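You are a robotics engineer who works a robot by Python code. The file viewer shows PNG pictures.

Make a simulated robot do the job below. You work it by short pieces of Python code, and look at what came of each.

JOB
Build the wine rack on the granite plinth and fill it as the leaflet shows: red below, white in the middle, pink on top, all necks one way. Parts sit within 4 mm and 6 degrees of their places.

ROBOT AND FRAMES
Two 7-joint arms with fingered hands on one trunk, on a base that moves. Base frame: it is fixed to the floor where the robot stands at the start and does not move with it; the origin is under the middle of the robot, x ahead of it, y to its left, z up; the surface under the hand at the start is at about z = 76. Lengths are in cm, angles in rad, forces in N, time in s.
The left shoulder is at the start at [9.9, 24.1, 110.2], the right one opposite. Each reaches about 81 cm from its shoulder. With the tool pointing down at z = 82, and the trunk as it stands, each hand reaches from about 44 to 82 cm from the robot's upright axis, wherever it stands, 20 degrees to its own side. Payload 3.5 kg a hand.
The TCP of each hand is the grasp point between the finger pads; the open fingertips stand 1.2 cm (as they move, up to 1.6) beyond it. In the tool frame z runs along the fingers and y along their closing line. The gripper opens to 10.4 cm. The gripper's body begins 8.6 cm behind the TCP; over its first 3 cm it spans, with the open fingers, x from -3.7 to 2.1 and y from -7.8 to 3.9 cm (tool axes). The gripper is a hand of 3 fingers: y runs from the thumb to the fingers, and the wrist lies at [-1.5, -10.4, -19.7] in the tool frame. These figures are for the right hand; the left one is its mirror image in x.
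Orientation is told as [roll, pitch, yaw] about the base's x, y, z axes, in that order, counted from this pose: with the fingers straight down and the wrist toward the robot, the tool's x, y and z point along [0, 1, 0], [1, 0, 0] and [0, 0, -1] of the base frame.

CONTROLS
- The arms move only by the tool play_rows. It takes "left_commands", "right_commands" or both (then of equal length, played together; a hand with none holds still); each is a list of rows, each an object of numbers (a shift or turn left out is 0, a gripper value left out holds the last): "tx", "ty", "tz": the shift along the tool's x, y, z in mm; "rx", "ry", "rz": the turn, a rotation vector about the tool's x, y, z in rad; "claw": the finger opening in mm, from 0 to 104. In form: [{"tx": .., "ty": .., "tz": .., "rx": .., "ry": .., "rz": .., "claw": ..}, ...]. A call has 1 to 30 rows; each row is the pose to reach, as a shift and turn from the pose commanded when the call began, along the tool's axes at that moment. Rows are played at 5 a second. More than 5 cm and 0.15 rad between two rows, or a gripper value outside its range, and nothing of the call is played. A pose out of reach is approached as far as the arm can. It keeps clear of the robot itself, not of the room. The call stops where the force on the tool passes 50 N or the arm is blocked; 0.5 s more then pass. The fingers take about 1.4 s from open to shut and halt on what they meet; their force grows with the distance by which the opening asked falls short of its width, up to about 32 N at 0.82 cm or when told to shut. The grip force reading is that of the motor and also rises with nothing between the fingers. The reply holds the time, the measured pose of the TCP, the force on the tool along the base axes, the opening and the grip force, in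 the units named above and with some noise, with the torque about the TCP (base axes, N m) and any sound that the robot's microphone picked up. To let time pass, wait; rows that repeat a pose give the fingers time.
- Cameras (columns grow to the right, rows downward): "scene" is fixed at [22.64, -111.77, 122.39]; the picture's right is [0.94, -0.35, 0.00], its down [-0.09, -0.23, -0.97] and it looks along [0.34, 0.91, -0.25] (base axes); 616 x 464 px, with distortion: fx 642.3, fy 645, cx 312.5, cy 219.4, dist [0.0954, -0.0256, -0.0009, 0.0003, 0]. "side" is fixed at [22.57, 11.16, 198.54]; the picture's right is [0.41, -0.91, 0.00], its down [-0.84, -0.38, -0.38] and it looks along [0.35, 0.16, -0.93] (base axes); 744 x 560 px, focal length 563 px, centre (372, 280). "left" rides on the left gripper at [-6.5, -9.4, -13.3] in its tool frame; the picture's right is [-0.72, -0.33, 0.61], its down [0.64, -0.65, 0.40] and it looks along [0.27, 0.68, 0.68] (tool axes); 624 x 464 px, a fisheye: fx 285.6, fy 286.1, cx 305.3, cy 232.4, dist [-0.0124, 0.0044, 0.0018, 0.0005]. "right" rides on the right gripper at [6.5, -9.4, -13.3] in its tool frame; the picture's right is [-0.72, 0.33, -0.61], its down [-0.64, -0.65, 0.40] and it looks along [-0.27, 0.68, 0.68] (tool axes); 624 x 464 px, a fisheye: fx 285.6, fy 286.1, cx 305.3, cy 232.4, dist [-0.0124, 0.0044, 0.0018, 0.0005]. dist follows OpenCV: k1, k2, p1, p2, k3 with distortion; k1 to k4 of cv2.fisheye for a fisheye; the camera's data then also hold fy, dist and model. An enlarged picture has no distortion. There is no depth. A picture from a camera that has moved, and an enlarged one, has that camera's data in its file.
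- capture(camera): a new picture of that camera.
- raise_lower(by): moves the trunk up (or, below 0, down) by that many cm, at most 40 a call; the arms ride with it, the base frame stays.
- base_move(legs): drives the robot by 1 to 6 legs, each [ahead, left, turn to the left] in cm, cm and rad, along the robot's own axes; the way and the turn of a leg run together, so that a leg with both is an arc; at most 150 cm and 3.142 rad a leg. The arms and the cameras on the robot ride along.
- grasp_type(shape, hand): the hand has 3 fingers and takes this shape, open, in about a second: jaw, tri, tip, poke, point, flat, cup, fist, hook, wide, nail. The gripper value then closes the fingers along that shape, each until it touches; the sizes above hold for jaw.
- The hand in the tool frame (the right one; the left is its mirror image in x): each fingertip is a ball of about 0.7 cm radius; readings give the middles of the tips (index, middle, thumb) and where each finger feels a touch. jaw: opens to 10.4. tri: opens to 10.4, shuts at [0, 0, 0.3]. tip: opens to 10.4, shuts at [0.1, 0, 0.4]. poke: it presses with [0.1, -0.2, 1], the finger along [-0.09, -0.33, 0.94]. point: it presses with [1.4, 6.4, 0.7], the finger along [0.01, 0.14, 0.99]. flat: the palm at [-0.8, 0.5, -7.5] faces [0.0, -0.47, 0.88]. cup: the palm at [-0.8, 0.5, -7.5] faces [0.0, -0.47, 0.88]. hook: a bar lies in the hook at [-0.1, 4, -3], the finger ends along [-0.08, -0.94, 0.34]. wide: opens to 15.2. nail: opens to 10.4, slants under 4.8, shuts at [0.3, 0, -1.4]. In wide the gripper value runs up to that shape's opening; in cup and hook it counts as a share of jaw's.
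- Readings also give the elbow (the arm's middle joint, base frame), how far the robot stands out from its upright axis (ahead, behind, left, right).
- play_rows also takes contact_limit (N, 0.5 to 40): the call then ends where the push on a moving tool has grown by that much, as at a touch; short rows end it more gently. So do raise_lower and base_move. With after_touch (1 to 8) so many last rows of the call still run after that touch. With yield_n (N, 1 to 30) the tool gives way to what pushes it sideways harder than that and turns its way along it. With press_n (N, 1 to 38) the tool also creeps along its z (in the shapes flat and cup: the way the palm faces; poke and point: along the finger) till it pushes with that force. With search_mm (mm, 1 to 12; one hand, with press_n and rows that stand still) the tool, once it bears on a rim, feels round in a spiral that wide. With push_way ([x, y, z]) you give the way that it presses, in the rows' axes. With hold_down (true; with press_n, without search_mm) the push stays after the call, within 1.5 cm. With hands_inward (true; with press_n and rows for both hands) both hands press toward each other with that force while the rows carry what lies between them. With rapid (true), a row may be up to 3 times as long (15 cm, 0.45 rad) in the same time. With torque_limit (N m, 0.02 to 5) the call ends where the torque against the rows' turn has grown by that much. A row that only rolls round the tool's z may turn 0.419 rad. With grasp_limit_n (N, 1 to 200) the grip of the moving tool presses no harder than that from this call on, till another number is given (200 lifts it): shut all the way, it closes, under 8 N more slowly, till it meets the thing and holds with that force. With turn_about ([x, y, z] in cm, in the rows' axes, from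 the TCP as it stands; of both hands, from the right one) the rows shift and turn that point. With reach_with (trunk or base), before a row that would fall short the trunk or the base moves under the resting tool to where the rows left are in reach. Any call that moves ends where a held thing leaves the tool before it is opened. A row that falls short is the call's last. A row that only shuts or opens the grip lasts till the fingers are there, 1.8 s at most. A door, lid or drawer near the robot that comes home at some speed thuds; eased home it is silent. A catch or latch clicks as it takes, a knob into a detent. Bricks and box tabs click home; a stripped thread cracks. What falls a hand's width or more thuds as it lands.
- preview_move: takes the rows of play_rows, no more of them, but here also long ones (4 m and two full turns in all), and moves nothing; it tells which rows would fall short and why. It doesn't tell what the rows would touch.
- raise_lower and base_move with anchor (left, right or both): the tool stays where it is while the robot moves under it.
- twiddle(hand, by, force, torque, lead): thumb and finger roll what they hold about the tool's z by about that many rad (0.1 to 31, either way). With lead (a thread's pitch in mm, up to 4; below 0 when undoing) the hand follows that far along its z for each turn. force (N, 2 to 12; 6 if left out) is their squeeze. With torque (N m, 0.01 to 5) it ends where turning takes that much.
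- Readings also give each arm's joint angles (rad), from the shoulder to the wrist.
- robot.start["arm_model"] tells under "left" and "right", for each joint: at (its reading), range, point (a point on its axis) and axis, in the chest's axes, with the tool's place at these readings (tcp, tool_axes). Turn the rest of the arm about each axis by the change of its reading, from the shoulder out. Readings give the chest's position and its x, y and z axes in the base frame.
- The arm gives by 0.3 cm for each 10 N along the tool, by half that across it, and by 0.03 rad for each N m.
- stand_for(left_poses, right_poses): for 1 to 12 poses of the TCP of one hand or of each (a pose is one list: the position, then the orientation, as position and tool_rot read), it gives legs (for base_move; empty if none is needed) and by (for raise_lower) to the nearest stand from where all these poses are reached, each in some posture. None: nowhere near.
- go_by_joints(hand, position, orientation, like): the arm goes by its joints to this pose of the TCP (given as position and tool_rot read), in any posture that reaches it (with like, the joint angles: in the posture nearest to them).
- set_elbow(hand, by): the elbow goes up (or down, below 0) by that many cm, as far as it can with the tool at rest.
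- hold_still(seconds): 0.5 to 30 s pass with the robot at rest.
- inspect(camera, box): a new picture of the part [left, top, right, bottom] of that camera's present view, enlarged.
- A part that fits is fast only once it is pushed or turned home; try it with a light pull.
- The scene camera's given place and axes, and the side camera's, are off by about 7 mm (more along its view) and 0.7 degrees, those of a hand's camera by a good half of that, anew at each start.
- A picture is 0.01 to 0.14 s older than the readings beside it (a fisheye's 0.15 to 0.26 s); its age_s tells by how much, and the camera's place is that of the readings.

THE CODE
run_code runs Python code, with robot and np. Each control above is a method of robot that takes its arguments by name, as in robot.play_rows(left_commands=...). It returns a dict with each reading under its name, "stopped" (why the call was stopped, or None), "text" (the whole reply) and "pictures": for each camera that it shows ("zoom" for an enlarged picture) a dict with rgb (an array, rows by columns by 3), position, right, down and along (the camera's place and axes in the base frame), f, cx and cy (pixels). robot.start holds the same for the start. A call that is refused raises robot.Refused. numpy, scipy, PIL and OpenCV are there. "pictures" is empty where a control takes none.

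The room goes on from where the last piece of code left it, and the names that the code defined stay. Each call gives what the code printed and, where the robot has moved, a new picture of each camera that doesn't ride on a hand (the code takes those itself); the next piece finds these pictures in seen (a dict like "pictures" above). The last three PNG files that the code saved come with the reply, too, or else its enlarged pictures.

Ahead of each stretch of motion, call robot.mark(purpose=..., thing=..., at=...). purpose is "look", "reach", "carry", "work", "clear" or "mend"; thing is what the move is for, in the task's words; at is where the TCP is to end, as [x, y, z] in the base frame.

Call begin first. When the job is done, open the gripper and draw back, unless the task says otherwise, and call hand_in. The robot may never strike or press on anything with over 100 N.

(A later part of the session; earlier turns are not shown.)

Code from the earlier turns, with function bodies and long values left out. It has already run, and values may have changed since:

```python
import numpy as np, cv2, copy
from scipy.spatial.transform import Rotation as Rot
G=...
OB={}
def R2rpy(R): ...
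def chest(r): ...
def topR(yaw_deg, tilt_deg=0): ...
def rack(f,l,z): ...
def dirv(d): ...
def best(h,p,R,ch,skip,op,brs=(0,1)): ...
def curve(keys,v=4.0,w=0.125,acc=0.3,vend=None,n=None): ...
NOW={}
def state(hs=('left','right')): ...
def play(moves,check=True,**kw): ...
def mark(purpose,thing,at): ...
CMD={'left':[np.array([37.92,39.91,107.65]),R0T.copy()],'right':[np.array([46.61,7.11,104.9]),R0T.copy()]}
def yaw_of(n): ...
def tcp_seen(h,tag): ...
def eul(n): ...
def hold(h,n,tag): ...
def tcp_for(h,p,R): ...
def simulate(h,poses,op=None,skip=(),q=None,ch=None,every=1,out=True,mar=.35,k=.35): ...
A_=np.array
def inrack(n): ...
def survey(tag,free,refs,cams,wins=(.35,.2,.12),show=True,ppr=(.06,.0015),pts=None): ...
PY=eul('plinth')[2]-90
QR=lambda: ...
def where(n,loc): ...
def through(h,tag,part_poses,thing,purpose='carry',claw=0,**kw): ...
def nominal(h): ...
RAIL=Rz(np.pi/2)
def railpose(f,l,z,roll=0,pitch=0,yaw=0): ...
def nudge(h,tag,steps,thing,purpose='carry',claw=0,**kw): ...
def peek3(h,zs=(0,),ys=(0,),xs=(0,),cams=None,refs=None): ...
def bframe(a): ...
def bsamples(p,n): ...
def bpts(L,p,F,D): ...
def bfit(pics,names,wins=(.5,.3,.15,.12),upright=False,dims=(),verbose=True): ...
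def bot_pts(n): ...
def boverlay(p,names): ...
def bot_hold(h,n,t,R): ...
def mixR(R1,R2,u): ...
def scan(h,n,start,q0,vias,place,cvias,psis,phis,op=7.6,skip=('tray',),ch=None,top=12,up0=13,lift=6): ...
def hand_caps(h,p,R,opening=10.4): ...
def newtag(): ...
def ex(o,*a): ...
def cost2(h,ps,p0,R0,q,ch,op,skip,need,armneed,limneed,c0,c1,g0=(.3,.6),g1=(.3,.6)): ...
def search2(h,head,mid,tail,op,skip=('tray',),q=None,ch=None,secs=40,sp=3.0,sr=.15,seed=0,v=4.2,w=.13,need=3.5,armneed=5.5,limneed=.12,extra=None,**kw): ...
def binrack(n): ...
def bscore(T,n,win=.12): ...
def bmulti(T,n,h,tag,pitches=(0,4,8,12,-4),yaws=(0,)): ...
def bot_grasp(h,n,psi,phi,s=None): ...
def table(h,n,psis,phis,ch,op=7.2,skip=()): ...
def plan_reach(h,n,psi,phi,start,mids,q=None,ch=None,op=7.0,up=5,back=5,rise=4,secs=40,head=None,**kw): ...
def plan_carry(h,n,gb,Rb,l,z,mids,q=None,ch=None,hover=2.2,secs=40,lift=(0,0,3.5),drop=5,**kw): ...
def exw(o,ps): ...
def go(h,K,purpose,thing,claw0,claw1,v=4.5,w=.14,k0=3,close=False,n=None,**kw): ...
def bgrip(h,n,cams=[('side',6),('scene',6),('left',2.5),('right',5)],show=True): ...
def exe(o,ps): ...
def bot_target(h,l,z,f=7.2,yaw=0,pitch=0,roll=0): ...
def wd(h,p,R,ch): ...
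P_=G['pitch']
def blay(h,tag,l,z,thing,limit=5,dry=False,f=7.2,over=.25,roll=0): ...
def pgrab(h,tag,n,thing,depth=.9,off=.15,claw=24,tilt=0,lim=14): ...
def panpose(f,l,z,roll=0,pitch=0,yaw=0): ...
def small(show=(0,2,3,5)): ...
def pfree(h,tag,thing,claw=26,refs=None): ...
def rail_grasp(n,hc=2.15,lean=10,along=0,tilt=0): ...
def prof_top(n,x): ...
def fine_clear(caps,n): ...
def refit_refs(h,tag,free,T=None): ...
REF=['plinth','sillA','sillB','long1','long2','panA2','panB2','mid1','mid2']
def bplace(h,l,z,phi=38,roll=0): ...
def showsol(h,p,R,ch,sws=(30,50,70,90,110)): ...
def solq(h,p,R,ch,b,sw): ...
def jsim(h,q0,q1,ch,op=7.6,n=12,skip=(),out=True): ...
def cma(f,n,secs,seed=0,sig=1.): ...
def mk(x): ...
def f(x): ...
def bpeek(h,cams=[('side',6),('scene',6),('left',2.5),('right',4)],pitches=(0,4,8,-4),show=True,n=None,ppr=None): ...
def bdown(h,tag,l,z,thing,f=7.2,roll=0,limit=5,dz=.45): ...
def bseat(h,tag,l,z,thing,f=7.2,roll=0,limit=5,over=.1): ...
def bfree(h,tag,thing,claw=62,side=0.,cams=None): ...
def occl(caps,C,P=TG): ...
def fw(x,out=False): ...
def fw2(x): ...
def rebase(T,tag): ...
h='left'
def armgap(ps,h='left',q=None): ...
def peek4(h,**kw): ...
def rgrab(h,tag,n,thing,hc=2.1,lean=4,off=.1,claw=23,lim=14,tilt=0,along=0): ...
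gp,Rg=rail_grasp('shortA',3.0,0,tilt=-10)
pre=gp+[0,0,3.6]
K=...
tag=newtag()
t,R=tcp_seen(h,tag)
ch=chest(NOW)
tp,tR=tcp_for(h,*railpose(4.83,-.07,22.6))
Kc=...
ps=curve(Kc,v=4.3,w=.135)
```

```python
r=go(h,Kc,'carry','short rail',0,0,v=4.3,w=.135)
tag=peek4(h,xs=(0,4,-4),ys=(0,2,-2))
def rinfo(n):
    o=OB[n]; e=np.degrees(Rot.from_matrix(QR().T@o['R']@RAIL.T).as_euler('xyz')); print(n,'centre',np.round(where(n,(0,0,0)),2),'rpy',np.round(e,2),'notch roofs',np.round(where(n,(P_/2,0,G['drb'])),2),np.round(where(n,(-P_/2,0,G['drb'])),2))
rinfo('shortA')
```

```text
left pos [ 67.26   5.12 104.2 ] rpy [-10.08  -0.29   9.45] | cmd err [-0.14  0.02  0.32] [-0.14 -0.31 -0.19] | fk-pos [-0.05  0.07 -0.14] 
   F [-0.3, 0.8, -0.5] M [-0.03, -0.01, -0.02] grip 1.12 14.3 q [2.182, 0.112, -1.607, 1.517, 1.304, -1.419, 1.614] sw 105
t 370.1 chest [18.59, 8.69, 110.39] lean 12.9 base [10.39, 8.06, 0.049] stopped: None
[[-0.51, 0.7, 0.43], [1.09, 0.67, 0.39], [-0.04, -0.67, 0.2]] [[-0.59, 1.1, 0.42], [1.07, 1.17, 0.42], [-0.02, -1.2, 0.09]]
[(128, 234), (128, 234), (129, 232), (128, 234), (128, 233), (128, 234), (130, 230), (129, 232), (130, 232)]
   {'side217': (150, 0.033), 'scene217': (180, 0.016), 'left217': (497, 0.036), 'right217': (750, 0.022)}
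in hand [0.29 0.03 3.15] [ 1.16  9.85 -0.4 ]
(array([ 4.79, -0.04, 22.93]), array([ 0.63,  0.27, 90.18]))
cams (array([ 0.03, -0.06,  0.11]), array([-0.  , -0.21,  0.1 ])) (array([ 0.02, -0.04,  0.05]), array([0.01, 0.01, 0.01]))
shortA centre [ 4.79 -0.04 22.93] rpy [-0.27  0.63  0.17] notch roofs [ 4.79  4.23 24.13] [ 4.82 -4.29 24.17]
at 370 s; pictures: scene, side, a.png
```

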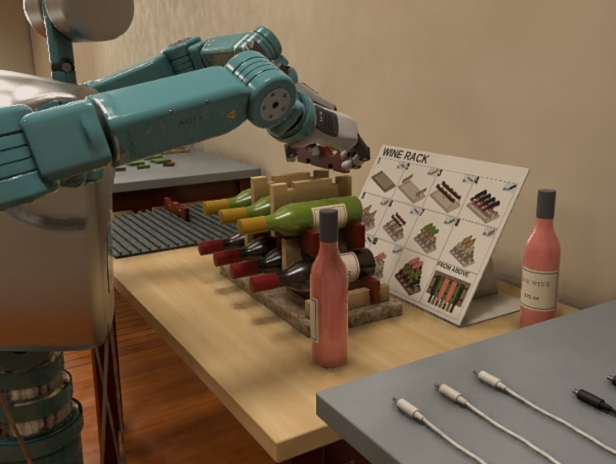

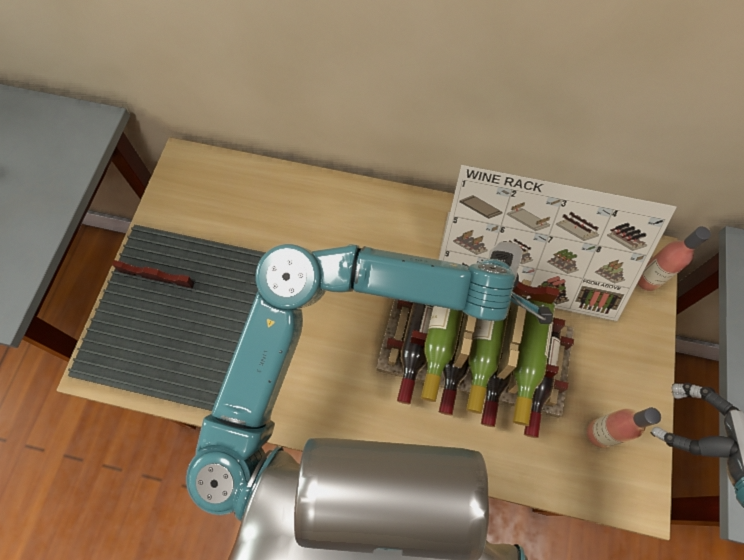

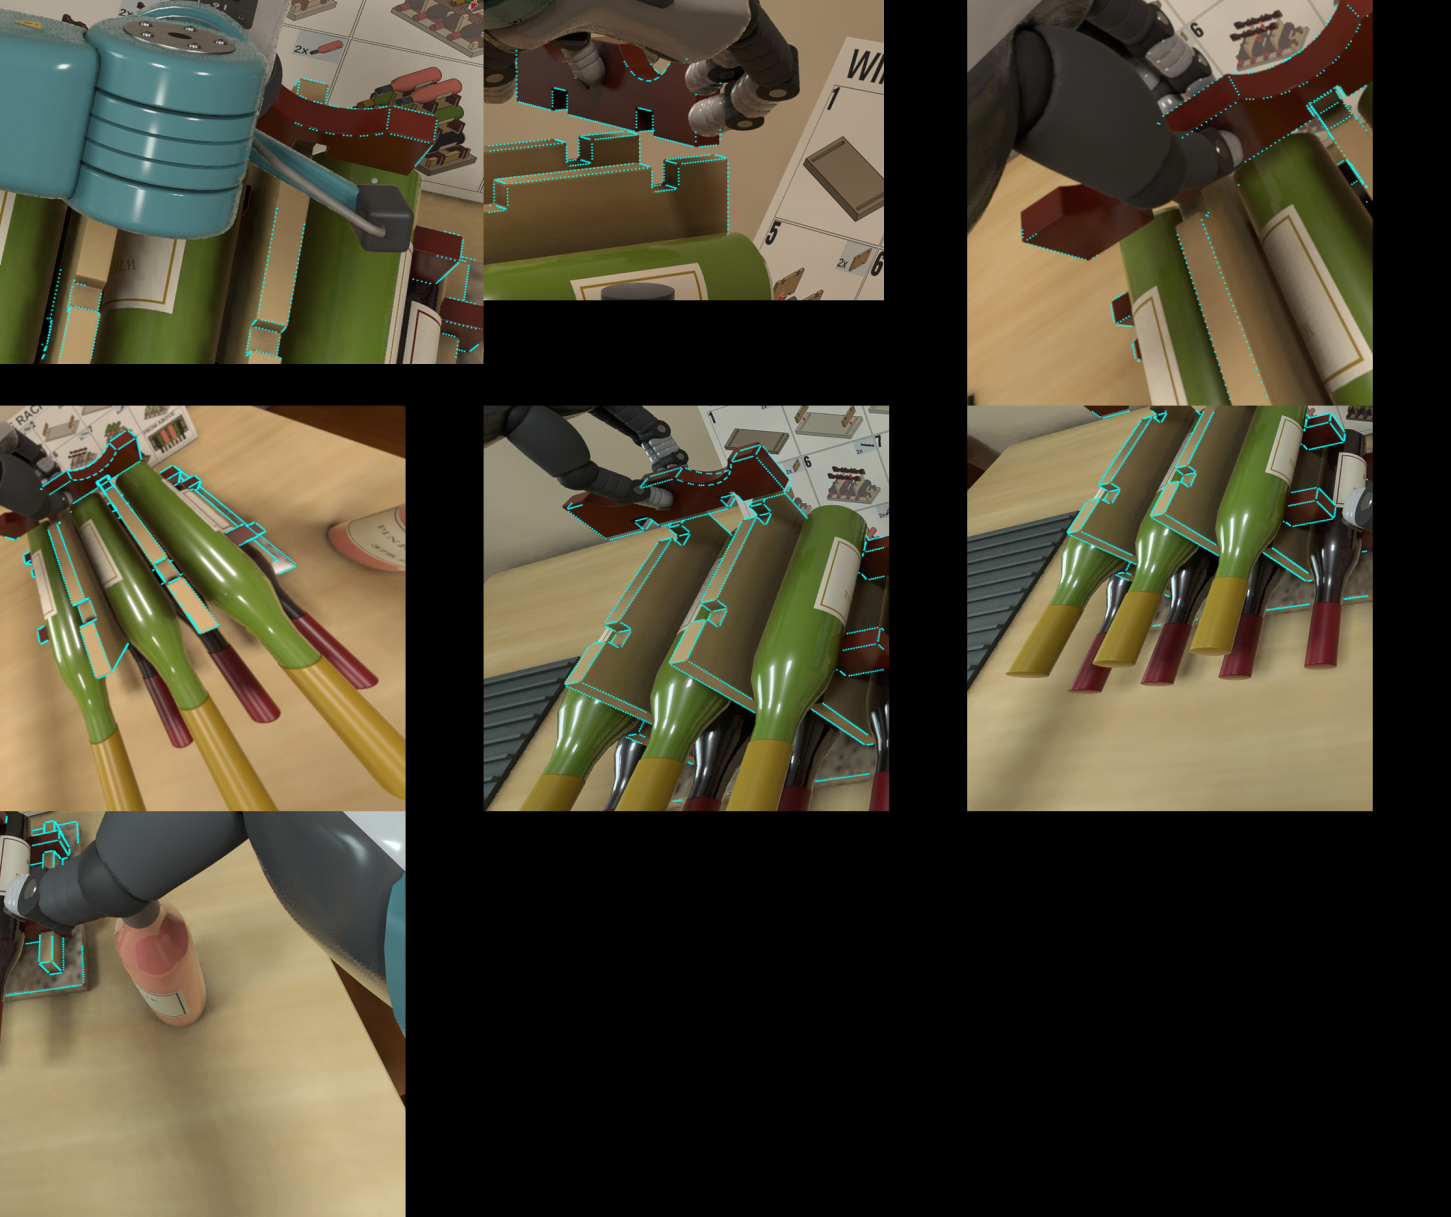

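```python
FR,LR,YR=4.835,-.07,.2
r=through(h,tag,[railpose(FR,LR,z,yaw=YR) for z in(22.5,21.9,21.4,20.9,20.5)],'short rail',contact_limit=2.5); print(r['stopped'])
tag=peek4(h,xs=(0,2,-2)); rinfo('shortA')
```

```text
left pos [ 67.14   5.02 101.7 ] rpy [-9.68 -0.57  9.4 ] | cmd err [-0.18 -0.04 -0.07] [ 0.06  0.64 -0.15] | fk-pos [-0.01  0.1  -0.04] 
   F [-0.9, 0.7, -0.6] M [0.0, 0.0, -0.03] grip 1.12 13.4 q [2.145, 0.112, -1.634, 1.552, 1.257, -1.403, 1.655] sw 105
t 371.6 chest [18.58, 8.7, 110.39] lean 12.9 base [10.39, 8.06, 0.049] stopped: None
[[-0.54, 0.74, 0.37], [1.13, 0.68, 0.39], [-0.01, -0.74, 0.25]]
None
[(149, 221), (149, 221), (123, 259)]
   {'side218': (171, 0.035), 'scene218': (129, 0.027), 'left218': (475, 0.036), 'right218': (733, 0.022)}
in hand [0.33 0.01 3.15] [ 1.57 10.24 -0.23]
(array([ 4.7 , -0.04, 20.55]), array([ 0.84, -0.59, 89.97]))
cams (array([ 0.06, -0.06,  0.12]), array([ 0.06, -0.12,  0.12])) (array([ 0.04, -0.06,  0.04]), array([-0.01,  0.01,  0.02]))
shortA centre [ 4.7  -0.04 20.55] rpy [ 0.59  0.84 -0.02] notch roofs [ 4.72  4.21 21.81] [ 4.72 -4.31 21.72]
at 372 s; pictures: scene, side, a.png
```

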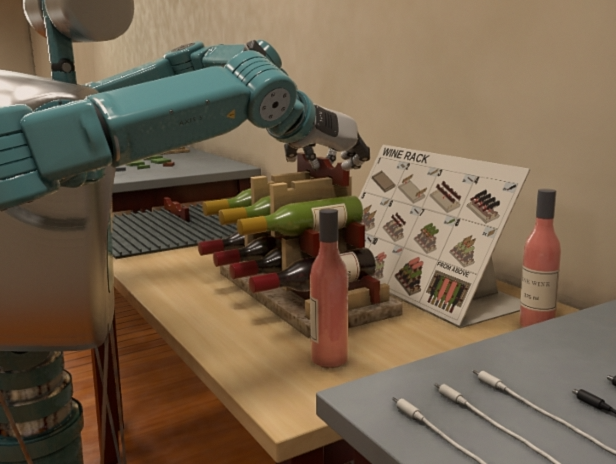

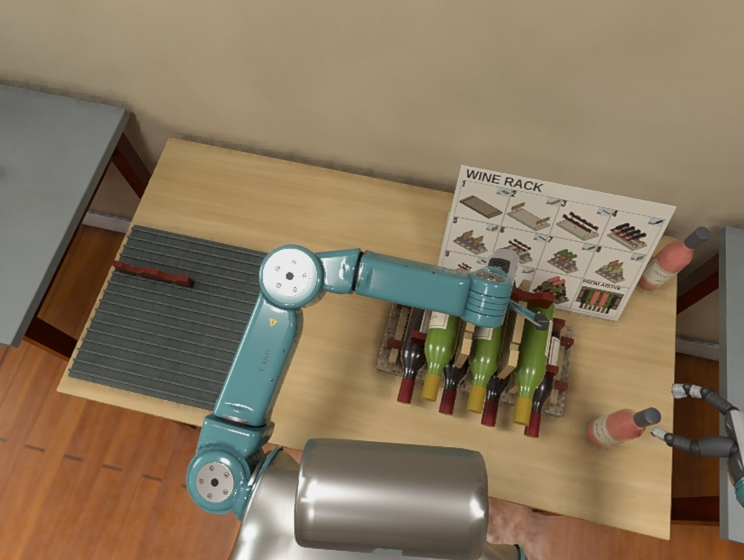

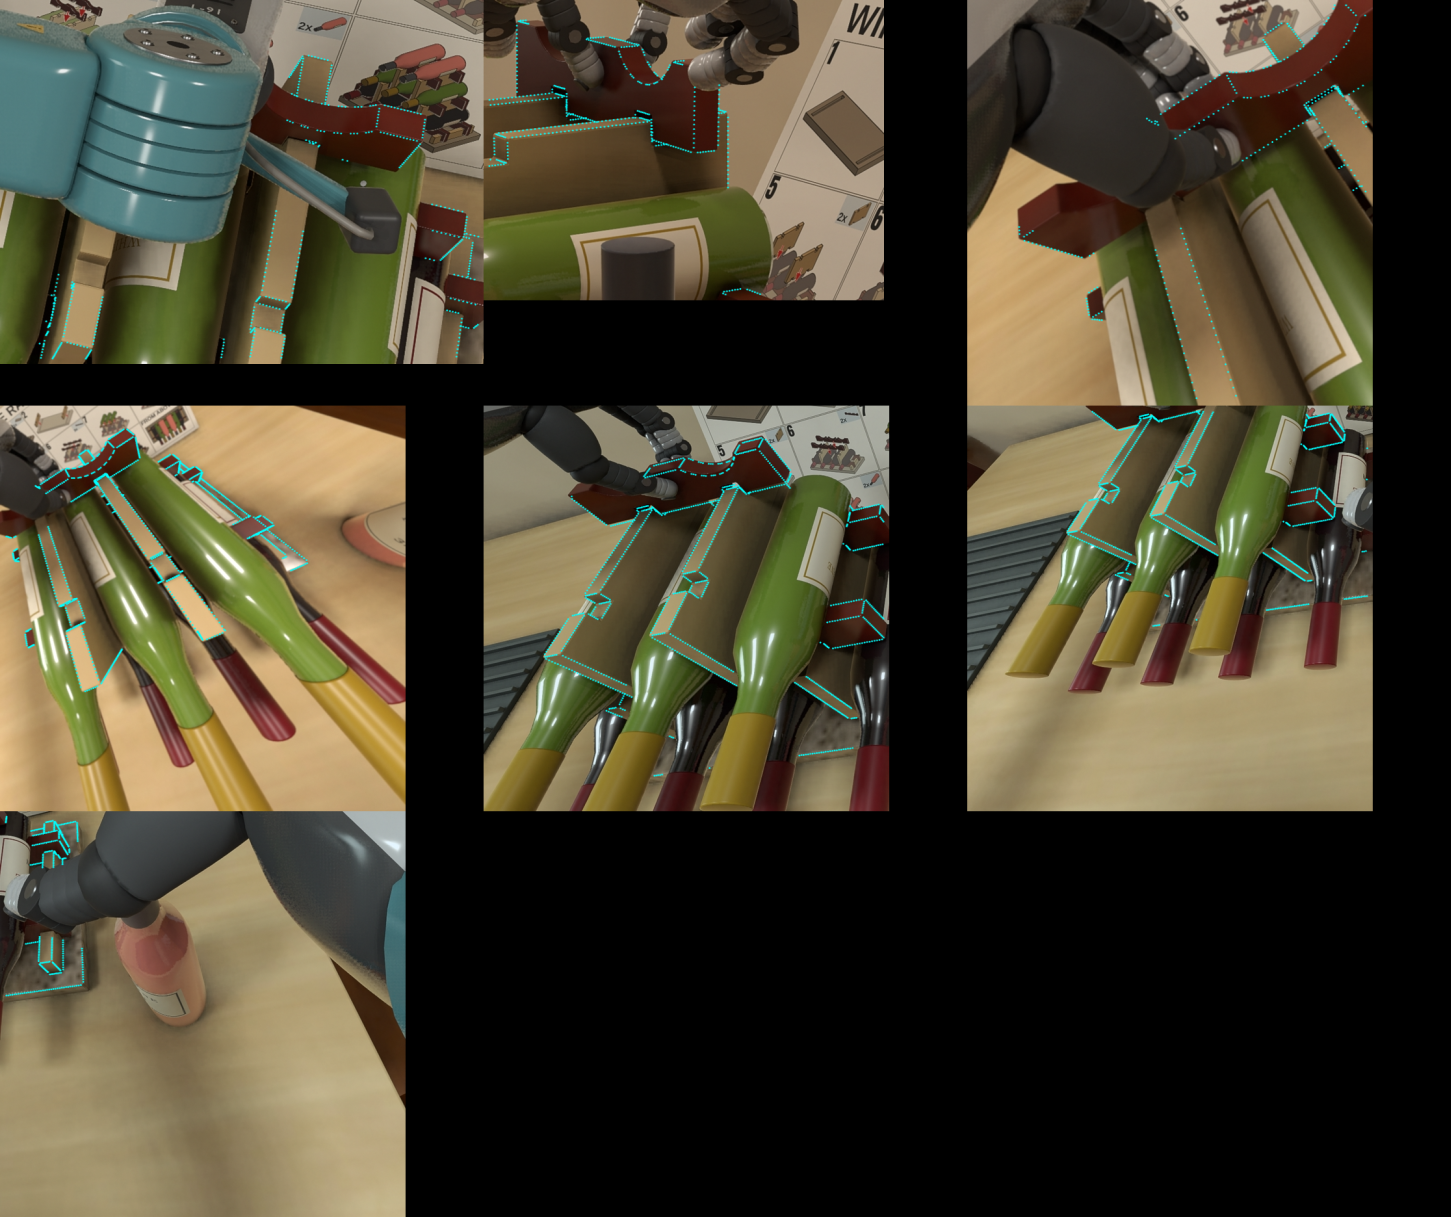

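```python
r=nudge(h,tag,[(.12,-.01,dz,-.4,0,.15) for dz in(-.05,-.2,-.45,-.85,-1.25,-1.5,-1.65)],'short rail',contact_limit=3); print(r['stopped'])
tag=peek4(h,xs=(0,2,-2)); rinfo('shortA')
```

```text
left pos [ 67.3    5.14 100.3 ] rpy [-10.43  -0.8    9.45] | cmd err [0. 0. 0.] [0. 0. 0.] | fk-pos [ 0.05 -0.05 -0.08] 
   F [-0.5, -0.6, 0.9] M [0.03, 0.02, -0.02] grip 1.1 14.5 q [2.114, 0.12, -1.646, 1.571, 1.218, -1.382, 1.681] sw 104
t 373.8 chest [18.56, 8.7, 110.39] lean 12.9 base [10.39, 8.06, 0.049] stopped: stopped in row 7 (left hand): the force on the tool changed by as much as was asked; the commanded pose now lies on the row's line, as far along as the tool got
stopped in row 7 (left hand): the force on the tool changed by as much as was asked; the commanded pose now lies on the row's line, as far along as the tool got
[(139, 284), (139, 285), (142, 285)]
   {'side219': (187, 0.032), 'scene219': (155, 0.024), 'left219': (480, 0.037), 'right219': (797, 0.021)}
in hand [ 0.37 -0.02  3.11] [ 0.77 10.32  0.37]
(array([ 4.88, -0.09, 19.07]), array([-0.24,  0.  , 89.49]))
cams (array([ 0.1 , -0.11,  0.04]), array([ 0.09, -0.12,  0.15])) (array([ 0.05, -0.07,  0.03]), array([-0.02,  0.  ,  0.04]))
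shortA centre [ 4.88 -0.09 19.07] rpy [-0.   -0.24 -0.51] notch roofs [ 4.91  4.17 20.29] [ 4.83 -4.34 20.29]
at 374 s; pictures: scene, side, a.png
```

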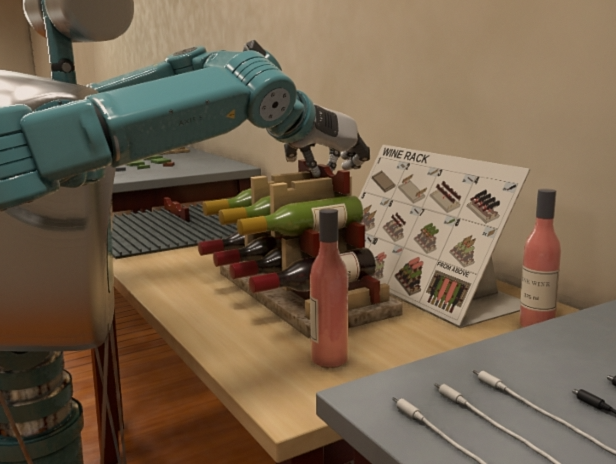

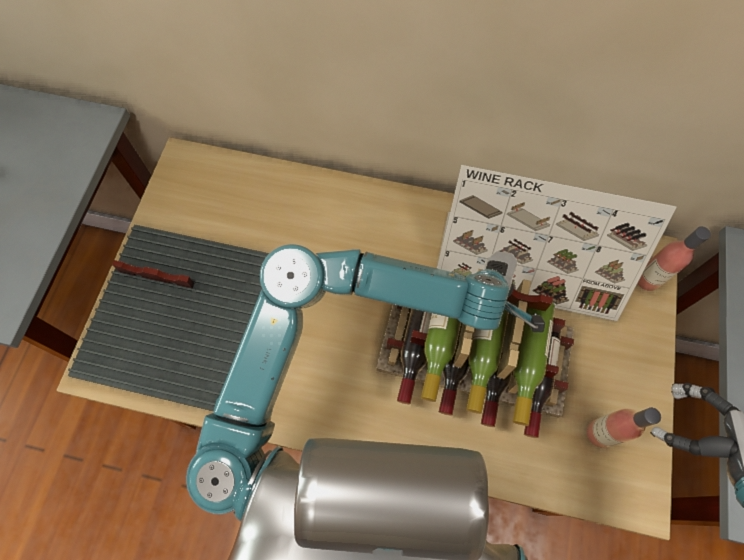

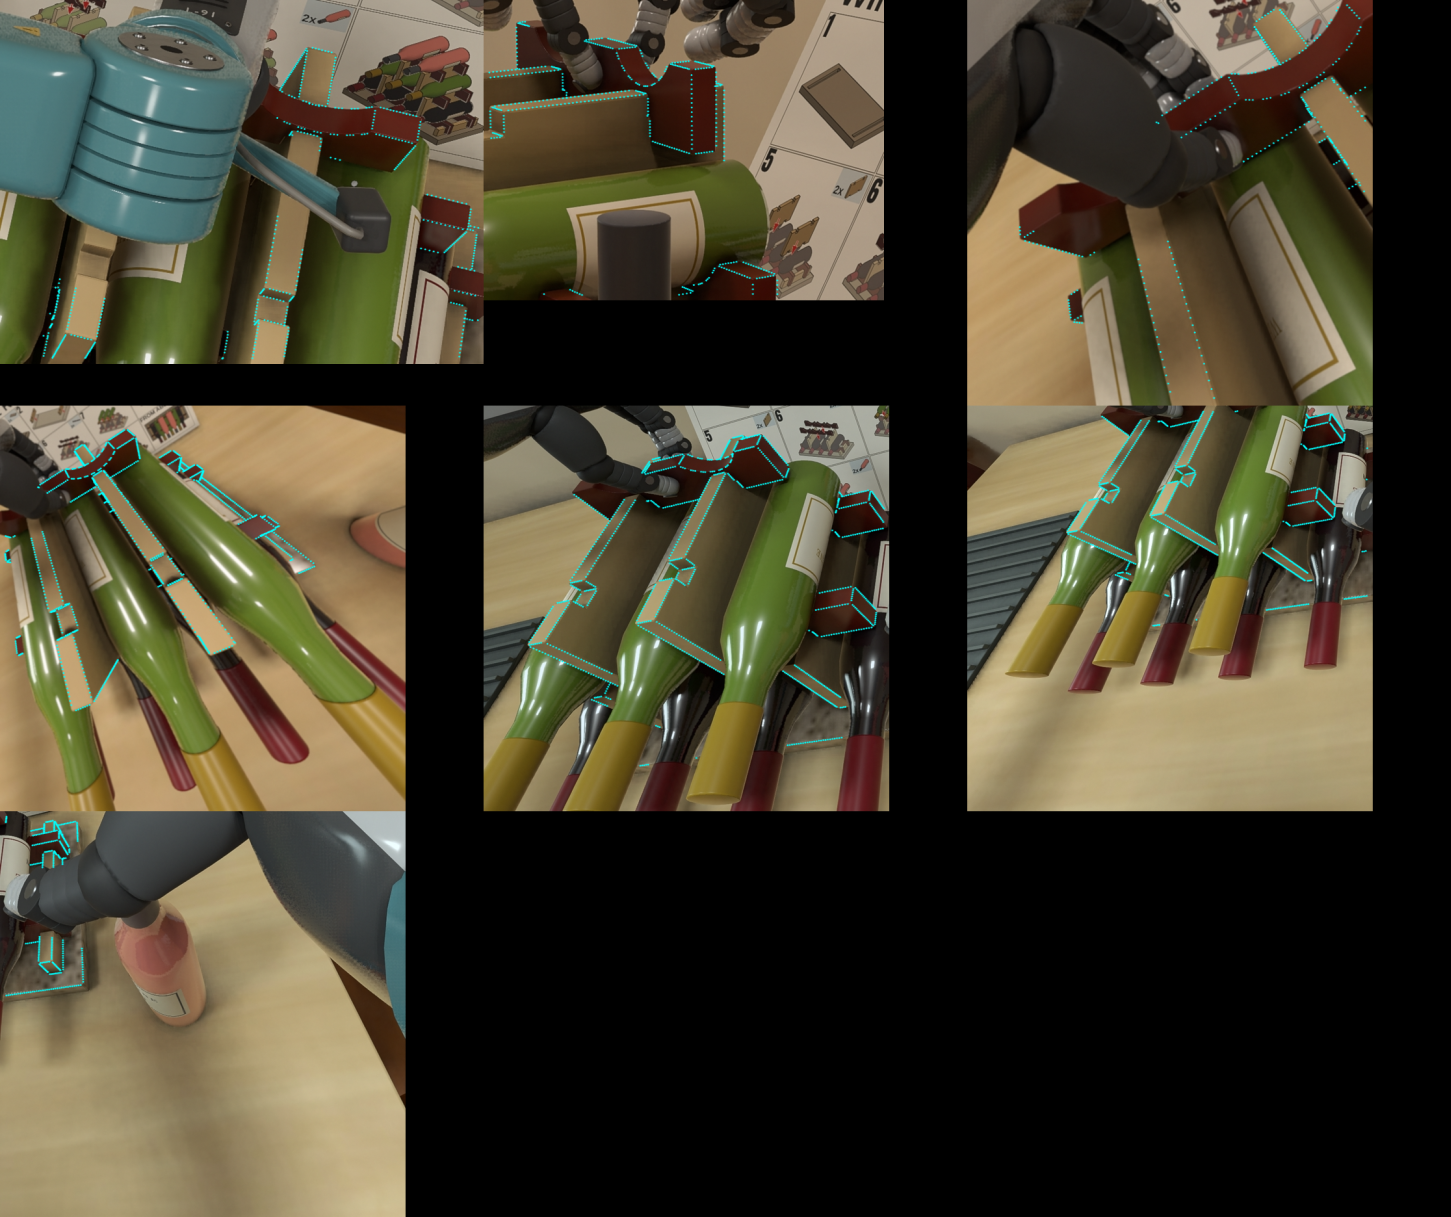

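```python
tag=pfree(h,tag,'short rail',26); rinfo('shortA')
REF.append('shortA'); bpeek.refs=list(REF); ch=chest(NOW)
t,R=CMD[h]; gp,Rg=rail_grasp('shortB',3.0,0,tilt=-10); pre=gp+[0,0,3.4]
K=search2(h,[(t,R),(t+[0,0,5],R)],[(A_([65,20,107.]),mixR(R,Rg,.25)),(A_([54,62,98.]),mixR(R,Rg,.8))],[(pre+[0,0,6],Rg),(pre,Rg)],2.6,secs=40,v=4.6,w=.14,extra=exw,limneed=.25)
ps=curve(K,v=4.6,w=.14); q=simulate(h,ps,2.6,every=2); print(simulate.W)
```

```text
left pos [ 67.3    5.12 100.27] rpy [-10.43  -0.8    9.45] | cmd err [-0.13  0.12 -0.04] [-0.13  0.15 -0.12] | fk-pos [ 0.06 -0.03 -0.05] 
   F [-0.5, 0.0, 0.6] M [-0.05, 0.01, 0.01] grip 2.6 0.1 q [2.114, 0.12, -1.646, 1.571, 1.218, -1.382, 1.681] sw 104
t 375.1 chest [18.57, 8.7, 110.39] lean 12.9 base [10.39, 8.06, 0.049] stopped: None
None [[-0.57, 2.05, 0.39], [1.05, 2.05, 0.35], [0.12, -2.19, 0.34]]
   {'side220': (181, 0.03), 'scene220': (148, 0.025), 'left220': (468, 0.037), 'right220': (385, 0.018)}
[('left220', array([ 0.1 , -0.08,  0.02]), array([ 0.04, -0.1 ,  0.15])), ('right220', array([ 0.02, -0.06,  0.04]), array([-0.03, -0.03,  0.02]))]
shortA (array([ 4.88, -0.08, 19.06]), array([-0.52,  0.04, 89.52]))
shortA centre [ 4.88 -0.08 19.06] rpy [-0.04 -0.52 -0.48] notch roofs [ 4.91  4.18 20.27] [ 4.84 -4.34 20.28]
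cost 8.8 -> 8.5 in 78 rounds {'hand': 0.5, 'held': 99, 'arm': 14.8, 'body': 8.6} {'hand': 1.6, 'held': 99, 'arm': 17.5, 'body': 22.9}
   via [ 67.   17.8 114.4] [-11.  -1.   9.]
   via [ 60.5  57.1 108. ] [-10.  -0.  10.]
1 [ 67.4   5.1 101.1] sw 104 [ 2.13  0.12 -1.64  1.56  1.23 -1.39  1.67] (14.8, 'panB1') (0.5, 'shortA') 
3 [ 67.3   7.5 106.3] sw 102 [ 2.2   0.18 -1.57  1.55  1.32 -1.44  1.57] (20.2, 'panB1') (3.9, 'shortA') 
5 [ 66.9  14.9 111.5] sw 98 [ 2.27  0.38 -1.51  1.62  1.41 -1.49  1.43] (25.9, 'shortA') (9.0, 'shortA') 
7 [ 65.8  23.9 112.5] sw 92 [ 2.29  0.65 -1.49  1.75  1.45 -1.5   1.29] (29.1, 'table') (14.0, 'shortA') 
9 [ 64.5  33.  111.8] sw 85 [ 2.27  0.9  -1.47  1.83  1.48 -1.49  1.12] (29.1, 'table') (20.7, 'shortA') 
11 [ 63.   41.9 110.3] sw 78 [ 2.25  1.14 -1.47  1.84  1.51 -1.45  0.9 ] (29.1, 'table') (28.1, 'mid1') 
13 [ 61.   50.6 108. ] sw 74 [ 2.21  1.34 -1.47  1.79  1.54 -1.41  0.65] (28.7, 'tray') (28.4, 'wall') 
15 [ 58.4  58.7 104.6] sw 72 [ 2.16  1.51 -1.5   1.71  1.59 -1.33  0.4 ] (27.0, 'tray') (25.5, 'shortB') 
17 [55.2 65.9 99.9] sw 75 [ 2.11  1.65 -1.56  1.6   1.65 -1.23  0.14] (25.6, 'tray') (18.4, 'shortB') 
19 [51.6 71.9 94. ] sw 81 [ 2.05  1.74 -1.67  1.46  1.77 -1.1  -0.13] (25.2, 'tray') (12.1, 'shortB') 
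21 [49.  76.3 87.9] sw 90 [ 2.02  1.75 -1.83  1.28  1.95 -0.97 -0.4 ] (20.7, 'tableL') (6.0, 'shortB') 
23 [48.3 77.4 84. ] sw 98 [ 2.    1.73 -1.97  1.2   2.09 -0.86 -0.54] (16.7, 'tableL') (2.2, 'shortB') 
24 [48.2 77.5 83.4] sw 99 [ 2.    1.72 -1.99  1.19  2.12 -0.85 -0.56] (16.2, 'tableL') (1.6, 'shortB') 
{'arm': (14.8, 'panB1'), 'hand': (0.5, 'shortA'), 'held': (99, ''), 'short': 0, 'lim': 0.51, 'sw': 100, 'n': 24}
at 375 s; pictures: scene, side, a.png
```

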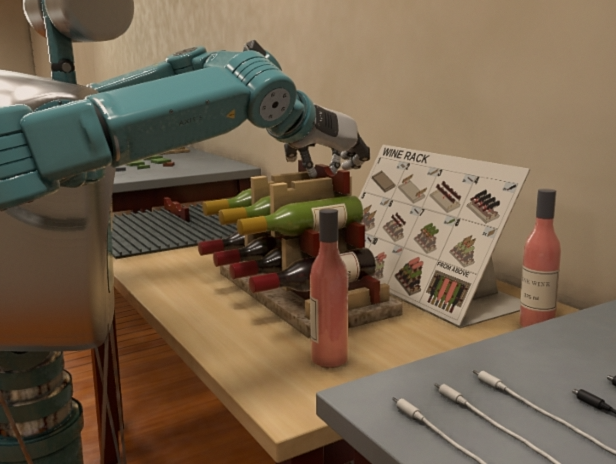

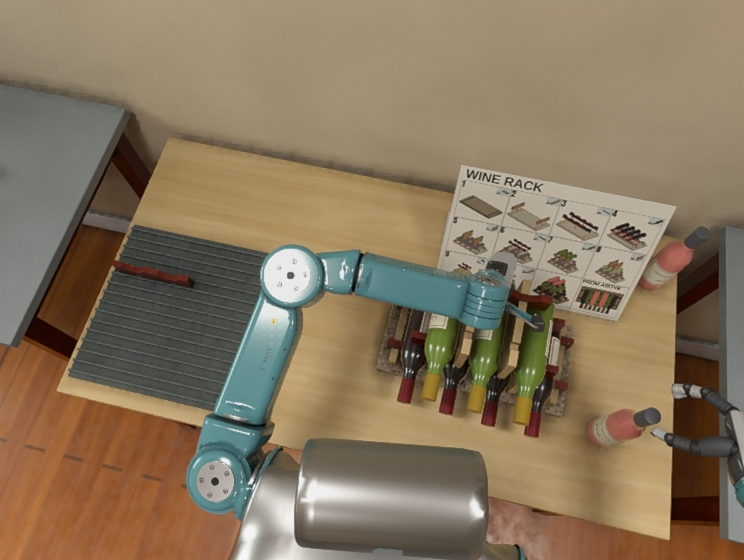

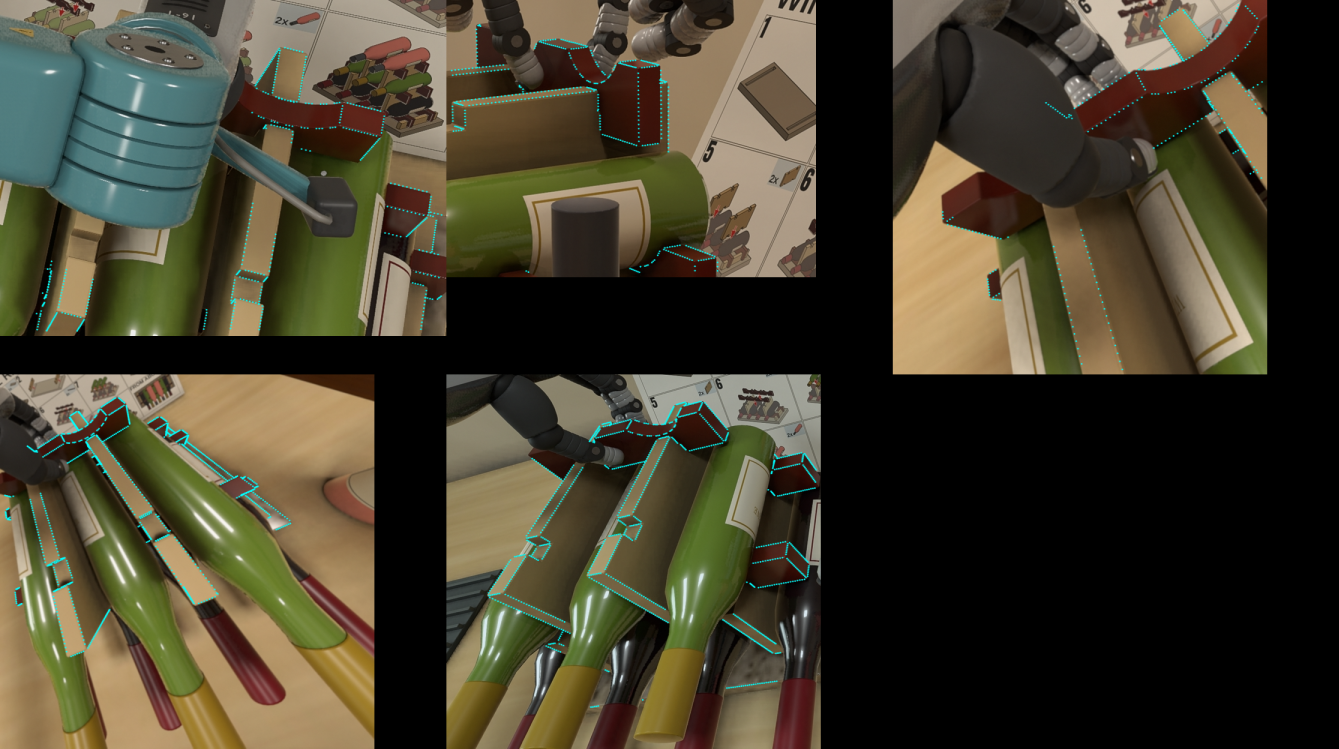

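```python
K[2]=(K[2][0]-[0,0,4],K[2][1]); K[3]=(K[3][0]-[1,0,5],K[3][1]); ps=curve(K,v=4.6,w=.14); simulate(h,ps,2.6,out=False); print(simulate.W)
r=go(h,K,'reach','short rail',26,26,v=4.6,w=.14)
tag=newtag(); p0=OB['shortB']['p'].copy(); survey(tag,{'shortB':[0,1,3,5]},[],[('side',6),('scene',6),('left',3)]); print(OB['shortB']['p']-p0,eul('shortB'))
```

```text
{'arm': (14.8, 'panB1'), 'hand': (0.5, 'shortA'), 'held': (99, ''), 'short': 0, 'lim': 0.52, 'sw': 100, 'n': 24}
left pos [47.94 77.48 83.5 ] rpy [-9.8   0.06 11.12] | cmd err [-0.3   0.02  0.14] [ 0.19  0.1  -0.08] | fk-pos [ 0.15  0.12 -0.02] 
   F [0.4, -0.1, -0.3] M [-0.02, -0.02, -0.02] grip 2.61 0.0 q [1.88, 1.73, -1.885, 1.206, 2.138, -0.841, -0.572] sw 101
t 380.2 chest [18.82, 8.74, 110.15] lean 13.1 base [10.39, 8.06, 0.049] stopped: None
None [[-0.57, 2.05, 0.39], [1.05, 2.05, 0.35], [0.12, -2.19, 0.34]]
   {'side221': (65, 0.018), 'scene221': (85, 0.023), 'left221': (100, 0.031)}
[('left221', array([-0.09,  0.01,  0.05]), array([0.  , 0.04, 0.06]))]
[0.02 0.   0.  ] [ -0.34   0.   101.18]
at 380 s; pictures: scene, side, a.png
```

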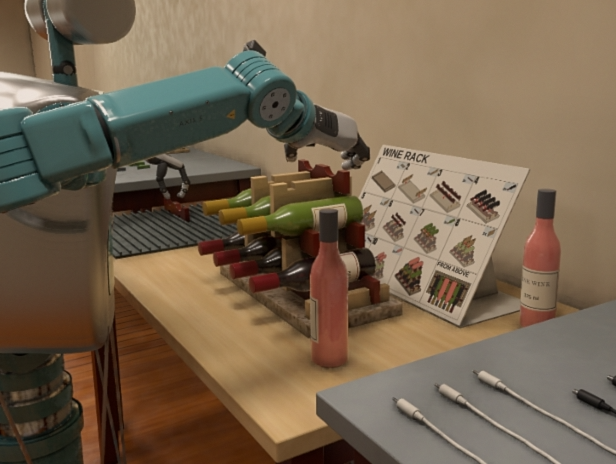

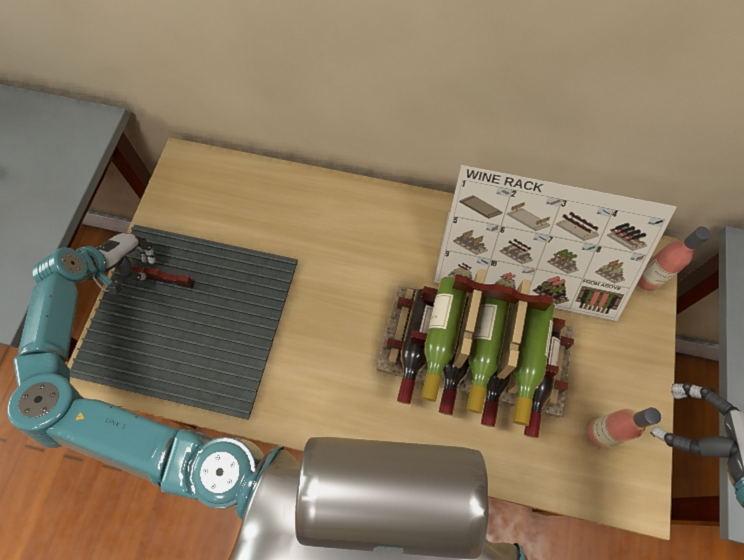

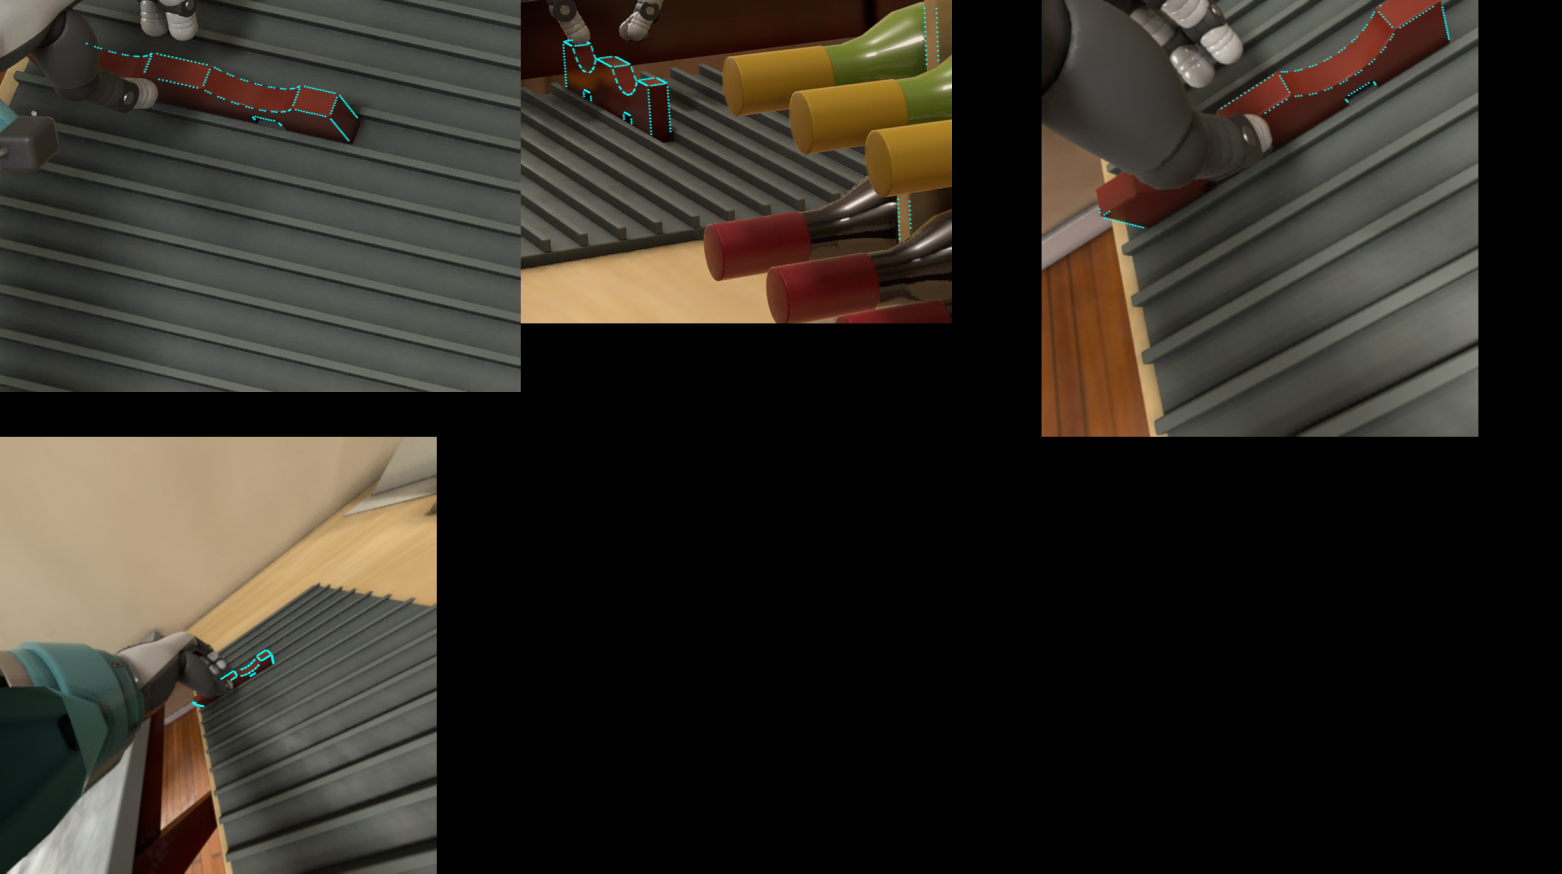

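```python
r=rgrab(h,tag,'shortB','short rail',hc=3.0,lean=0,off=-.1,claw=26,tilt=-10)
tg=newtag(); survey(tg,{'panA1':range(6),'panB1':range(6),'shortA':range(6)},[n for n in REF if n not in('panA1','panB1','shortA')],[('side',6),('scene',6),('right',3.5)],show=False,ppr=(.05,.001),wins=(.25,.15,.12))
for n in('panA1','panB1'): print(n,inrack(n),[np.round(where(n,(s,0,G['Hp'])),2) for s in(G['rs'],-G['rs'])])
rinfo('shortA')
tag=newtag(); survey(tag,{'shortB':range(6)},[],[('side',6),('scene',6),('left',3)]); hold(h,'shortB',tag); print(eul('shortB'))
nominal(h); t,R=tcp_seen(h,tag); CMD[h]=[t,R]; ch=chest(NOW)
tp,tR=tcp_for(h,*railpose(-4.77,-.06,22.5)); print(tp,np.degrees(R2rpy(tR)))
Kc=search2(h,[(t,R),(t+[0,0,5],R)],[(A_([54,60,98.]),mixR(R,tR,.3)),(A_([58,22,110.]),mixR(R,tR,.85))],[(tp+[0,0,5],tR),(tp,tR)],1.4,secs=45,v=4.3,w=.135,need=4,extra=exe,limneed=.25)
ps=curve(Kc,v=4.3,w=.135); simulate(h,ps,1.4,every=2); print(simulate.W,armgap(ps))
```

```text
left pos [48.5  77.35 79.91] rpy [-10.31   0.11  11.29] | cmd err [ 0.21 -0.12 -0.05] [-0.33  0.05  0.11] | fk-pos [-0.    0.16  0.06] 
   F [0.0, -0.7, 0.1] M [-0.02, 0.01, -0.02] grip 0.97 14.0 q [1.845, 1.674, -2.009, 1.15, 2.316, -0.738, -0.693] sw 109
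t 383.3 chest [18.82, 8.75, 110.15] lean 13.1 base [10.39, 8.06, 0.049] stopped: None
[[-0.6, 0.59, 0.41], [1.18, 0.55, 0.41], [-0.05, -0.76, 0.27]] [[-0.61, 1.02, 0.34], [1.11, 1.09, 0.42], [-0.03, -1.28, 0.3]]
   {'side222': (596, 0.027), 'scene222': (504, 0.017), 'right222': (428, 0.016)}
[('right222', array([-0.  , -0.08,  0.01]), array([-0.06, -0.04,  0.  ]))]
panA1 (array([ 0.04, -4.24, 11.68]), array([ 0.49, -0.05, -0.15])) [array([ 4.84, -4.34, 21.42]), array([-4.78, -4.31, 21.41])]
panB1 (array([ 0.04,  4.31, 11.68]), array([ 0.62, -0.04, -0.02])) [array([ 4.84,  4.2 , 21.42]), array([-4.77,  4.2 , 21.41])]
shortA centre [ 4.87 -0.07 19.06] rpy [-0.02 -0.53 -0.45] notch roofs [ 4.89  4.19 20.28] [ 4.83 -4.33 20.28]
   {'side223': (67, 0.013), 'scene223': (64, 0.018), 'left223': (96, 0.015)}
[('left223', array([-0.05,  0.09, -0.01]), array([0.03, 0.03, 0.07]))]
in hand [ 0.54 -0.14  3.25] [ 1.19 10.38  0.06]
[  1.29  -0.2  101.2 ]
[ 57.97   3.28 103.91] [-10.38   0.     9.65]
cost 7.6 -> 7.4 in 77 rounds {'hand': 2.5, 'held': 0.6, 'arm': 14.8, 'body': 22.9} {'hand': 3.8, 'held': 1.1, 'arm': 19.4, 'body': 8.0}
   via [59.7 60.7 99.3] [-10.   0.  11.]
   via [ 65.4  31.2 111.8] [-10.   1.  10.]
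1 [48.4 77.5 80.7] sw 107 [ 1.85  1.69 -1.98  1.17  2.27 -0.76 -0.66] (14.1, 'tableL') (3.3, 'table') (0.1, 'tray') 
3 [49.6 75.6 85.2] sw 97 [ 1.87  1.74 -1.81  1.3   2.03 -0.85 -0.43] (18.8, 'tableL') (7.8, 'table') (4.5, 'tray') 
5 [53.  70.7 90.8] sw 88 [ 1.89  1.73 -1.63  1.5   1.8  -0.97 -0.11] (25.4, 'tray') (13.4, 'table') (10.1, 'tray') 
7 [56.5 64.8 95.4] sw 82 [ 1.93  1.65 -1.53  1.64  1.65 -1.08  0.17] (25.3, 'tray') (18.0, 'table') (14.8, 'tray') 
9 [59.3 58.3 99.6] sw 78 [ 1.98  1.54 -1.46  1.76  1.55 -1.2   0.42] (25.8, 'tray') (22.2, 'table') (19.0, 'tray') 
11 [ 61.4  51.1 103.2] sw 77 [ 2.04  1.39 -1.42  1.85  1.49 -1.32  0.66] (27.2, 'tray') (25.8, 'table') (22.6, 'tray') 
13 [ 62.9  43.7 106.5] sw 77 [ 2.1   1.21 -1.39  1.89  1.46 -1.42  0.88] (28.4, 'tray') (27.4, 'mid1') (19.6, 'mid1') 
15 [ 63.7  35.9 108.9] sw 80 [ 2.16  1.   -1.39  1.9   1.44 -1.5   1.09] (28.8, 'tray') (22.1, 'shortA') (14.0, 'shortA') 
17 [ 63.5  27.7 110.4] sw 86 [ 2.2   0.79 -1.39  1.89  1.43 -1.56  1.29] (28.8, 'table') (15.4, 'shortA') (8.0, 'shortA') 
19 [ 62.3  19.6 110.5] sw 92 [ 2.23  0.57 -1.4   1.88  1.42 -1.6   1.49] (28.1, 'shortA') (9.9, 'shortA') (6.2, 'shortA') 
21 [ 60.2  11.6 109.5] sw 98 [ 2.25  0.35 -1.42  1.85  1.41 -1.63  1.68] (24.9, 'panB1') (7.8, 'shortA') (6.7, 'panB1') 
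23 [ 58.5   5.4 107.2] sw 102 [ 2.24  0.16 -1.45  1.8   1.37 -1.63  1.81] (22.3, 'panB1') (6.3, 'panB1') (4.4, 'panA1') 
25 [ 58.    3.3 104.5] sw 103 [ 2.21  0.1  -1.49  1.81  1.33 -1.61  1.89] (19.8, 'panB1') (4.2, 'panB1') (1.6, 'panB1') 
26 [ 58.    3.3 103.9] sw 103 [ 2.2   0.1  -1.5   1.81  1.32 -1.6   1.9 ] (19.3, 'panB1') (3.8, 'panB1') (1.1, 'panB1') 
{'arm': (14.1, 'tableL'), 'hand': (3.3, 'table'), 'held': (0.1, 'tray'), 'short': 0, 'lim': 0.38, 'sw': 104, 'n': 26} 19.1
at 383 s; pictures: scene, side, a.png
```

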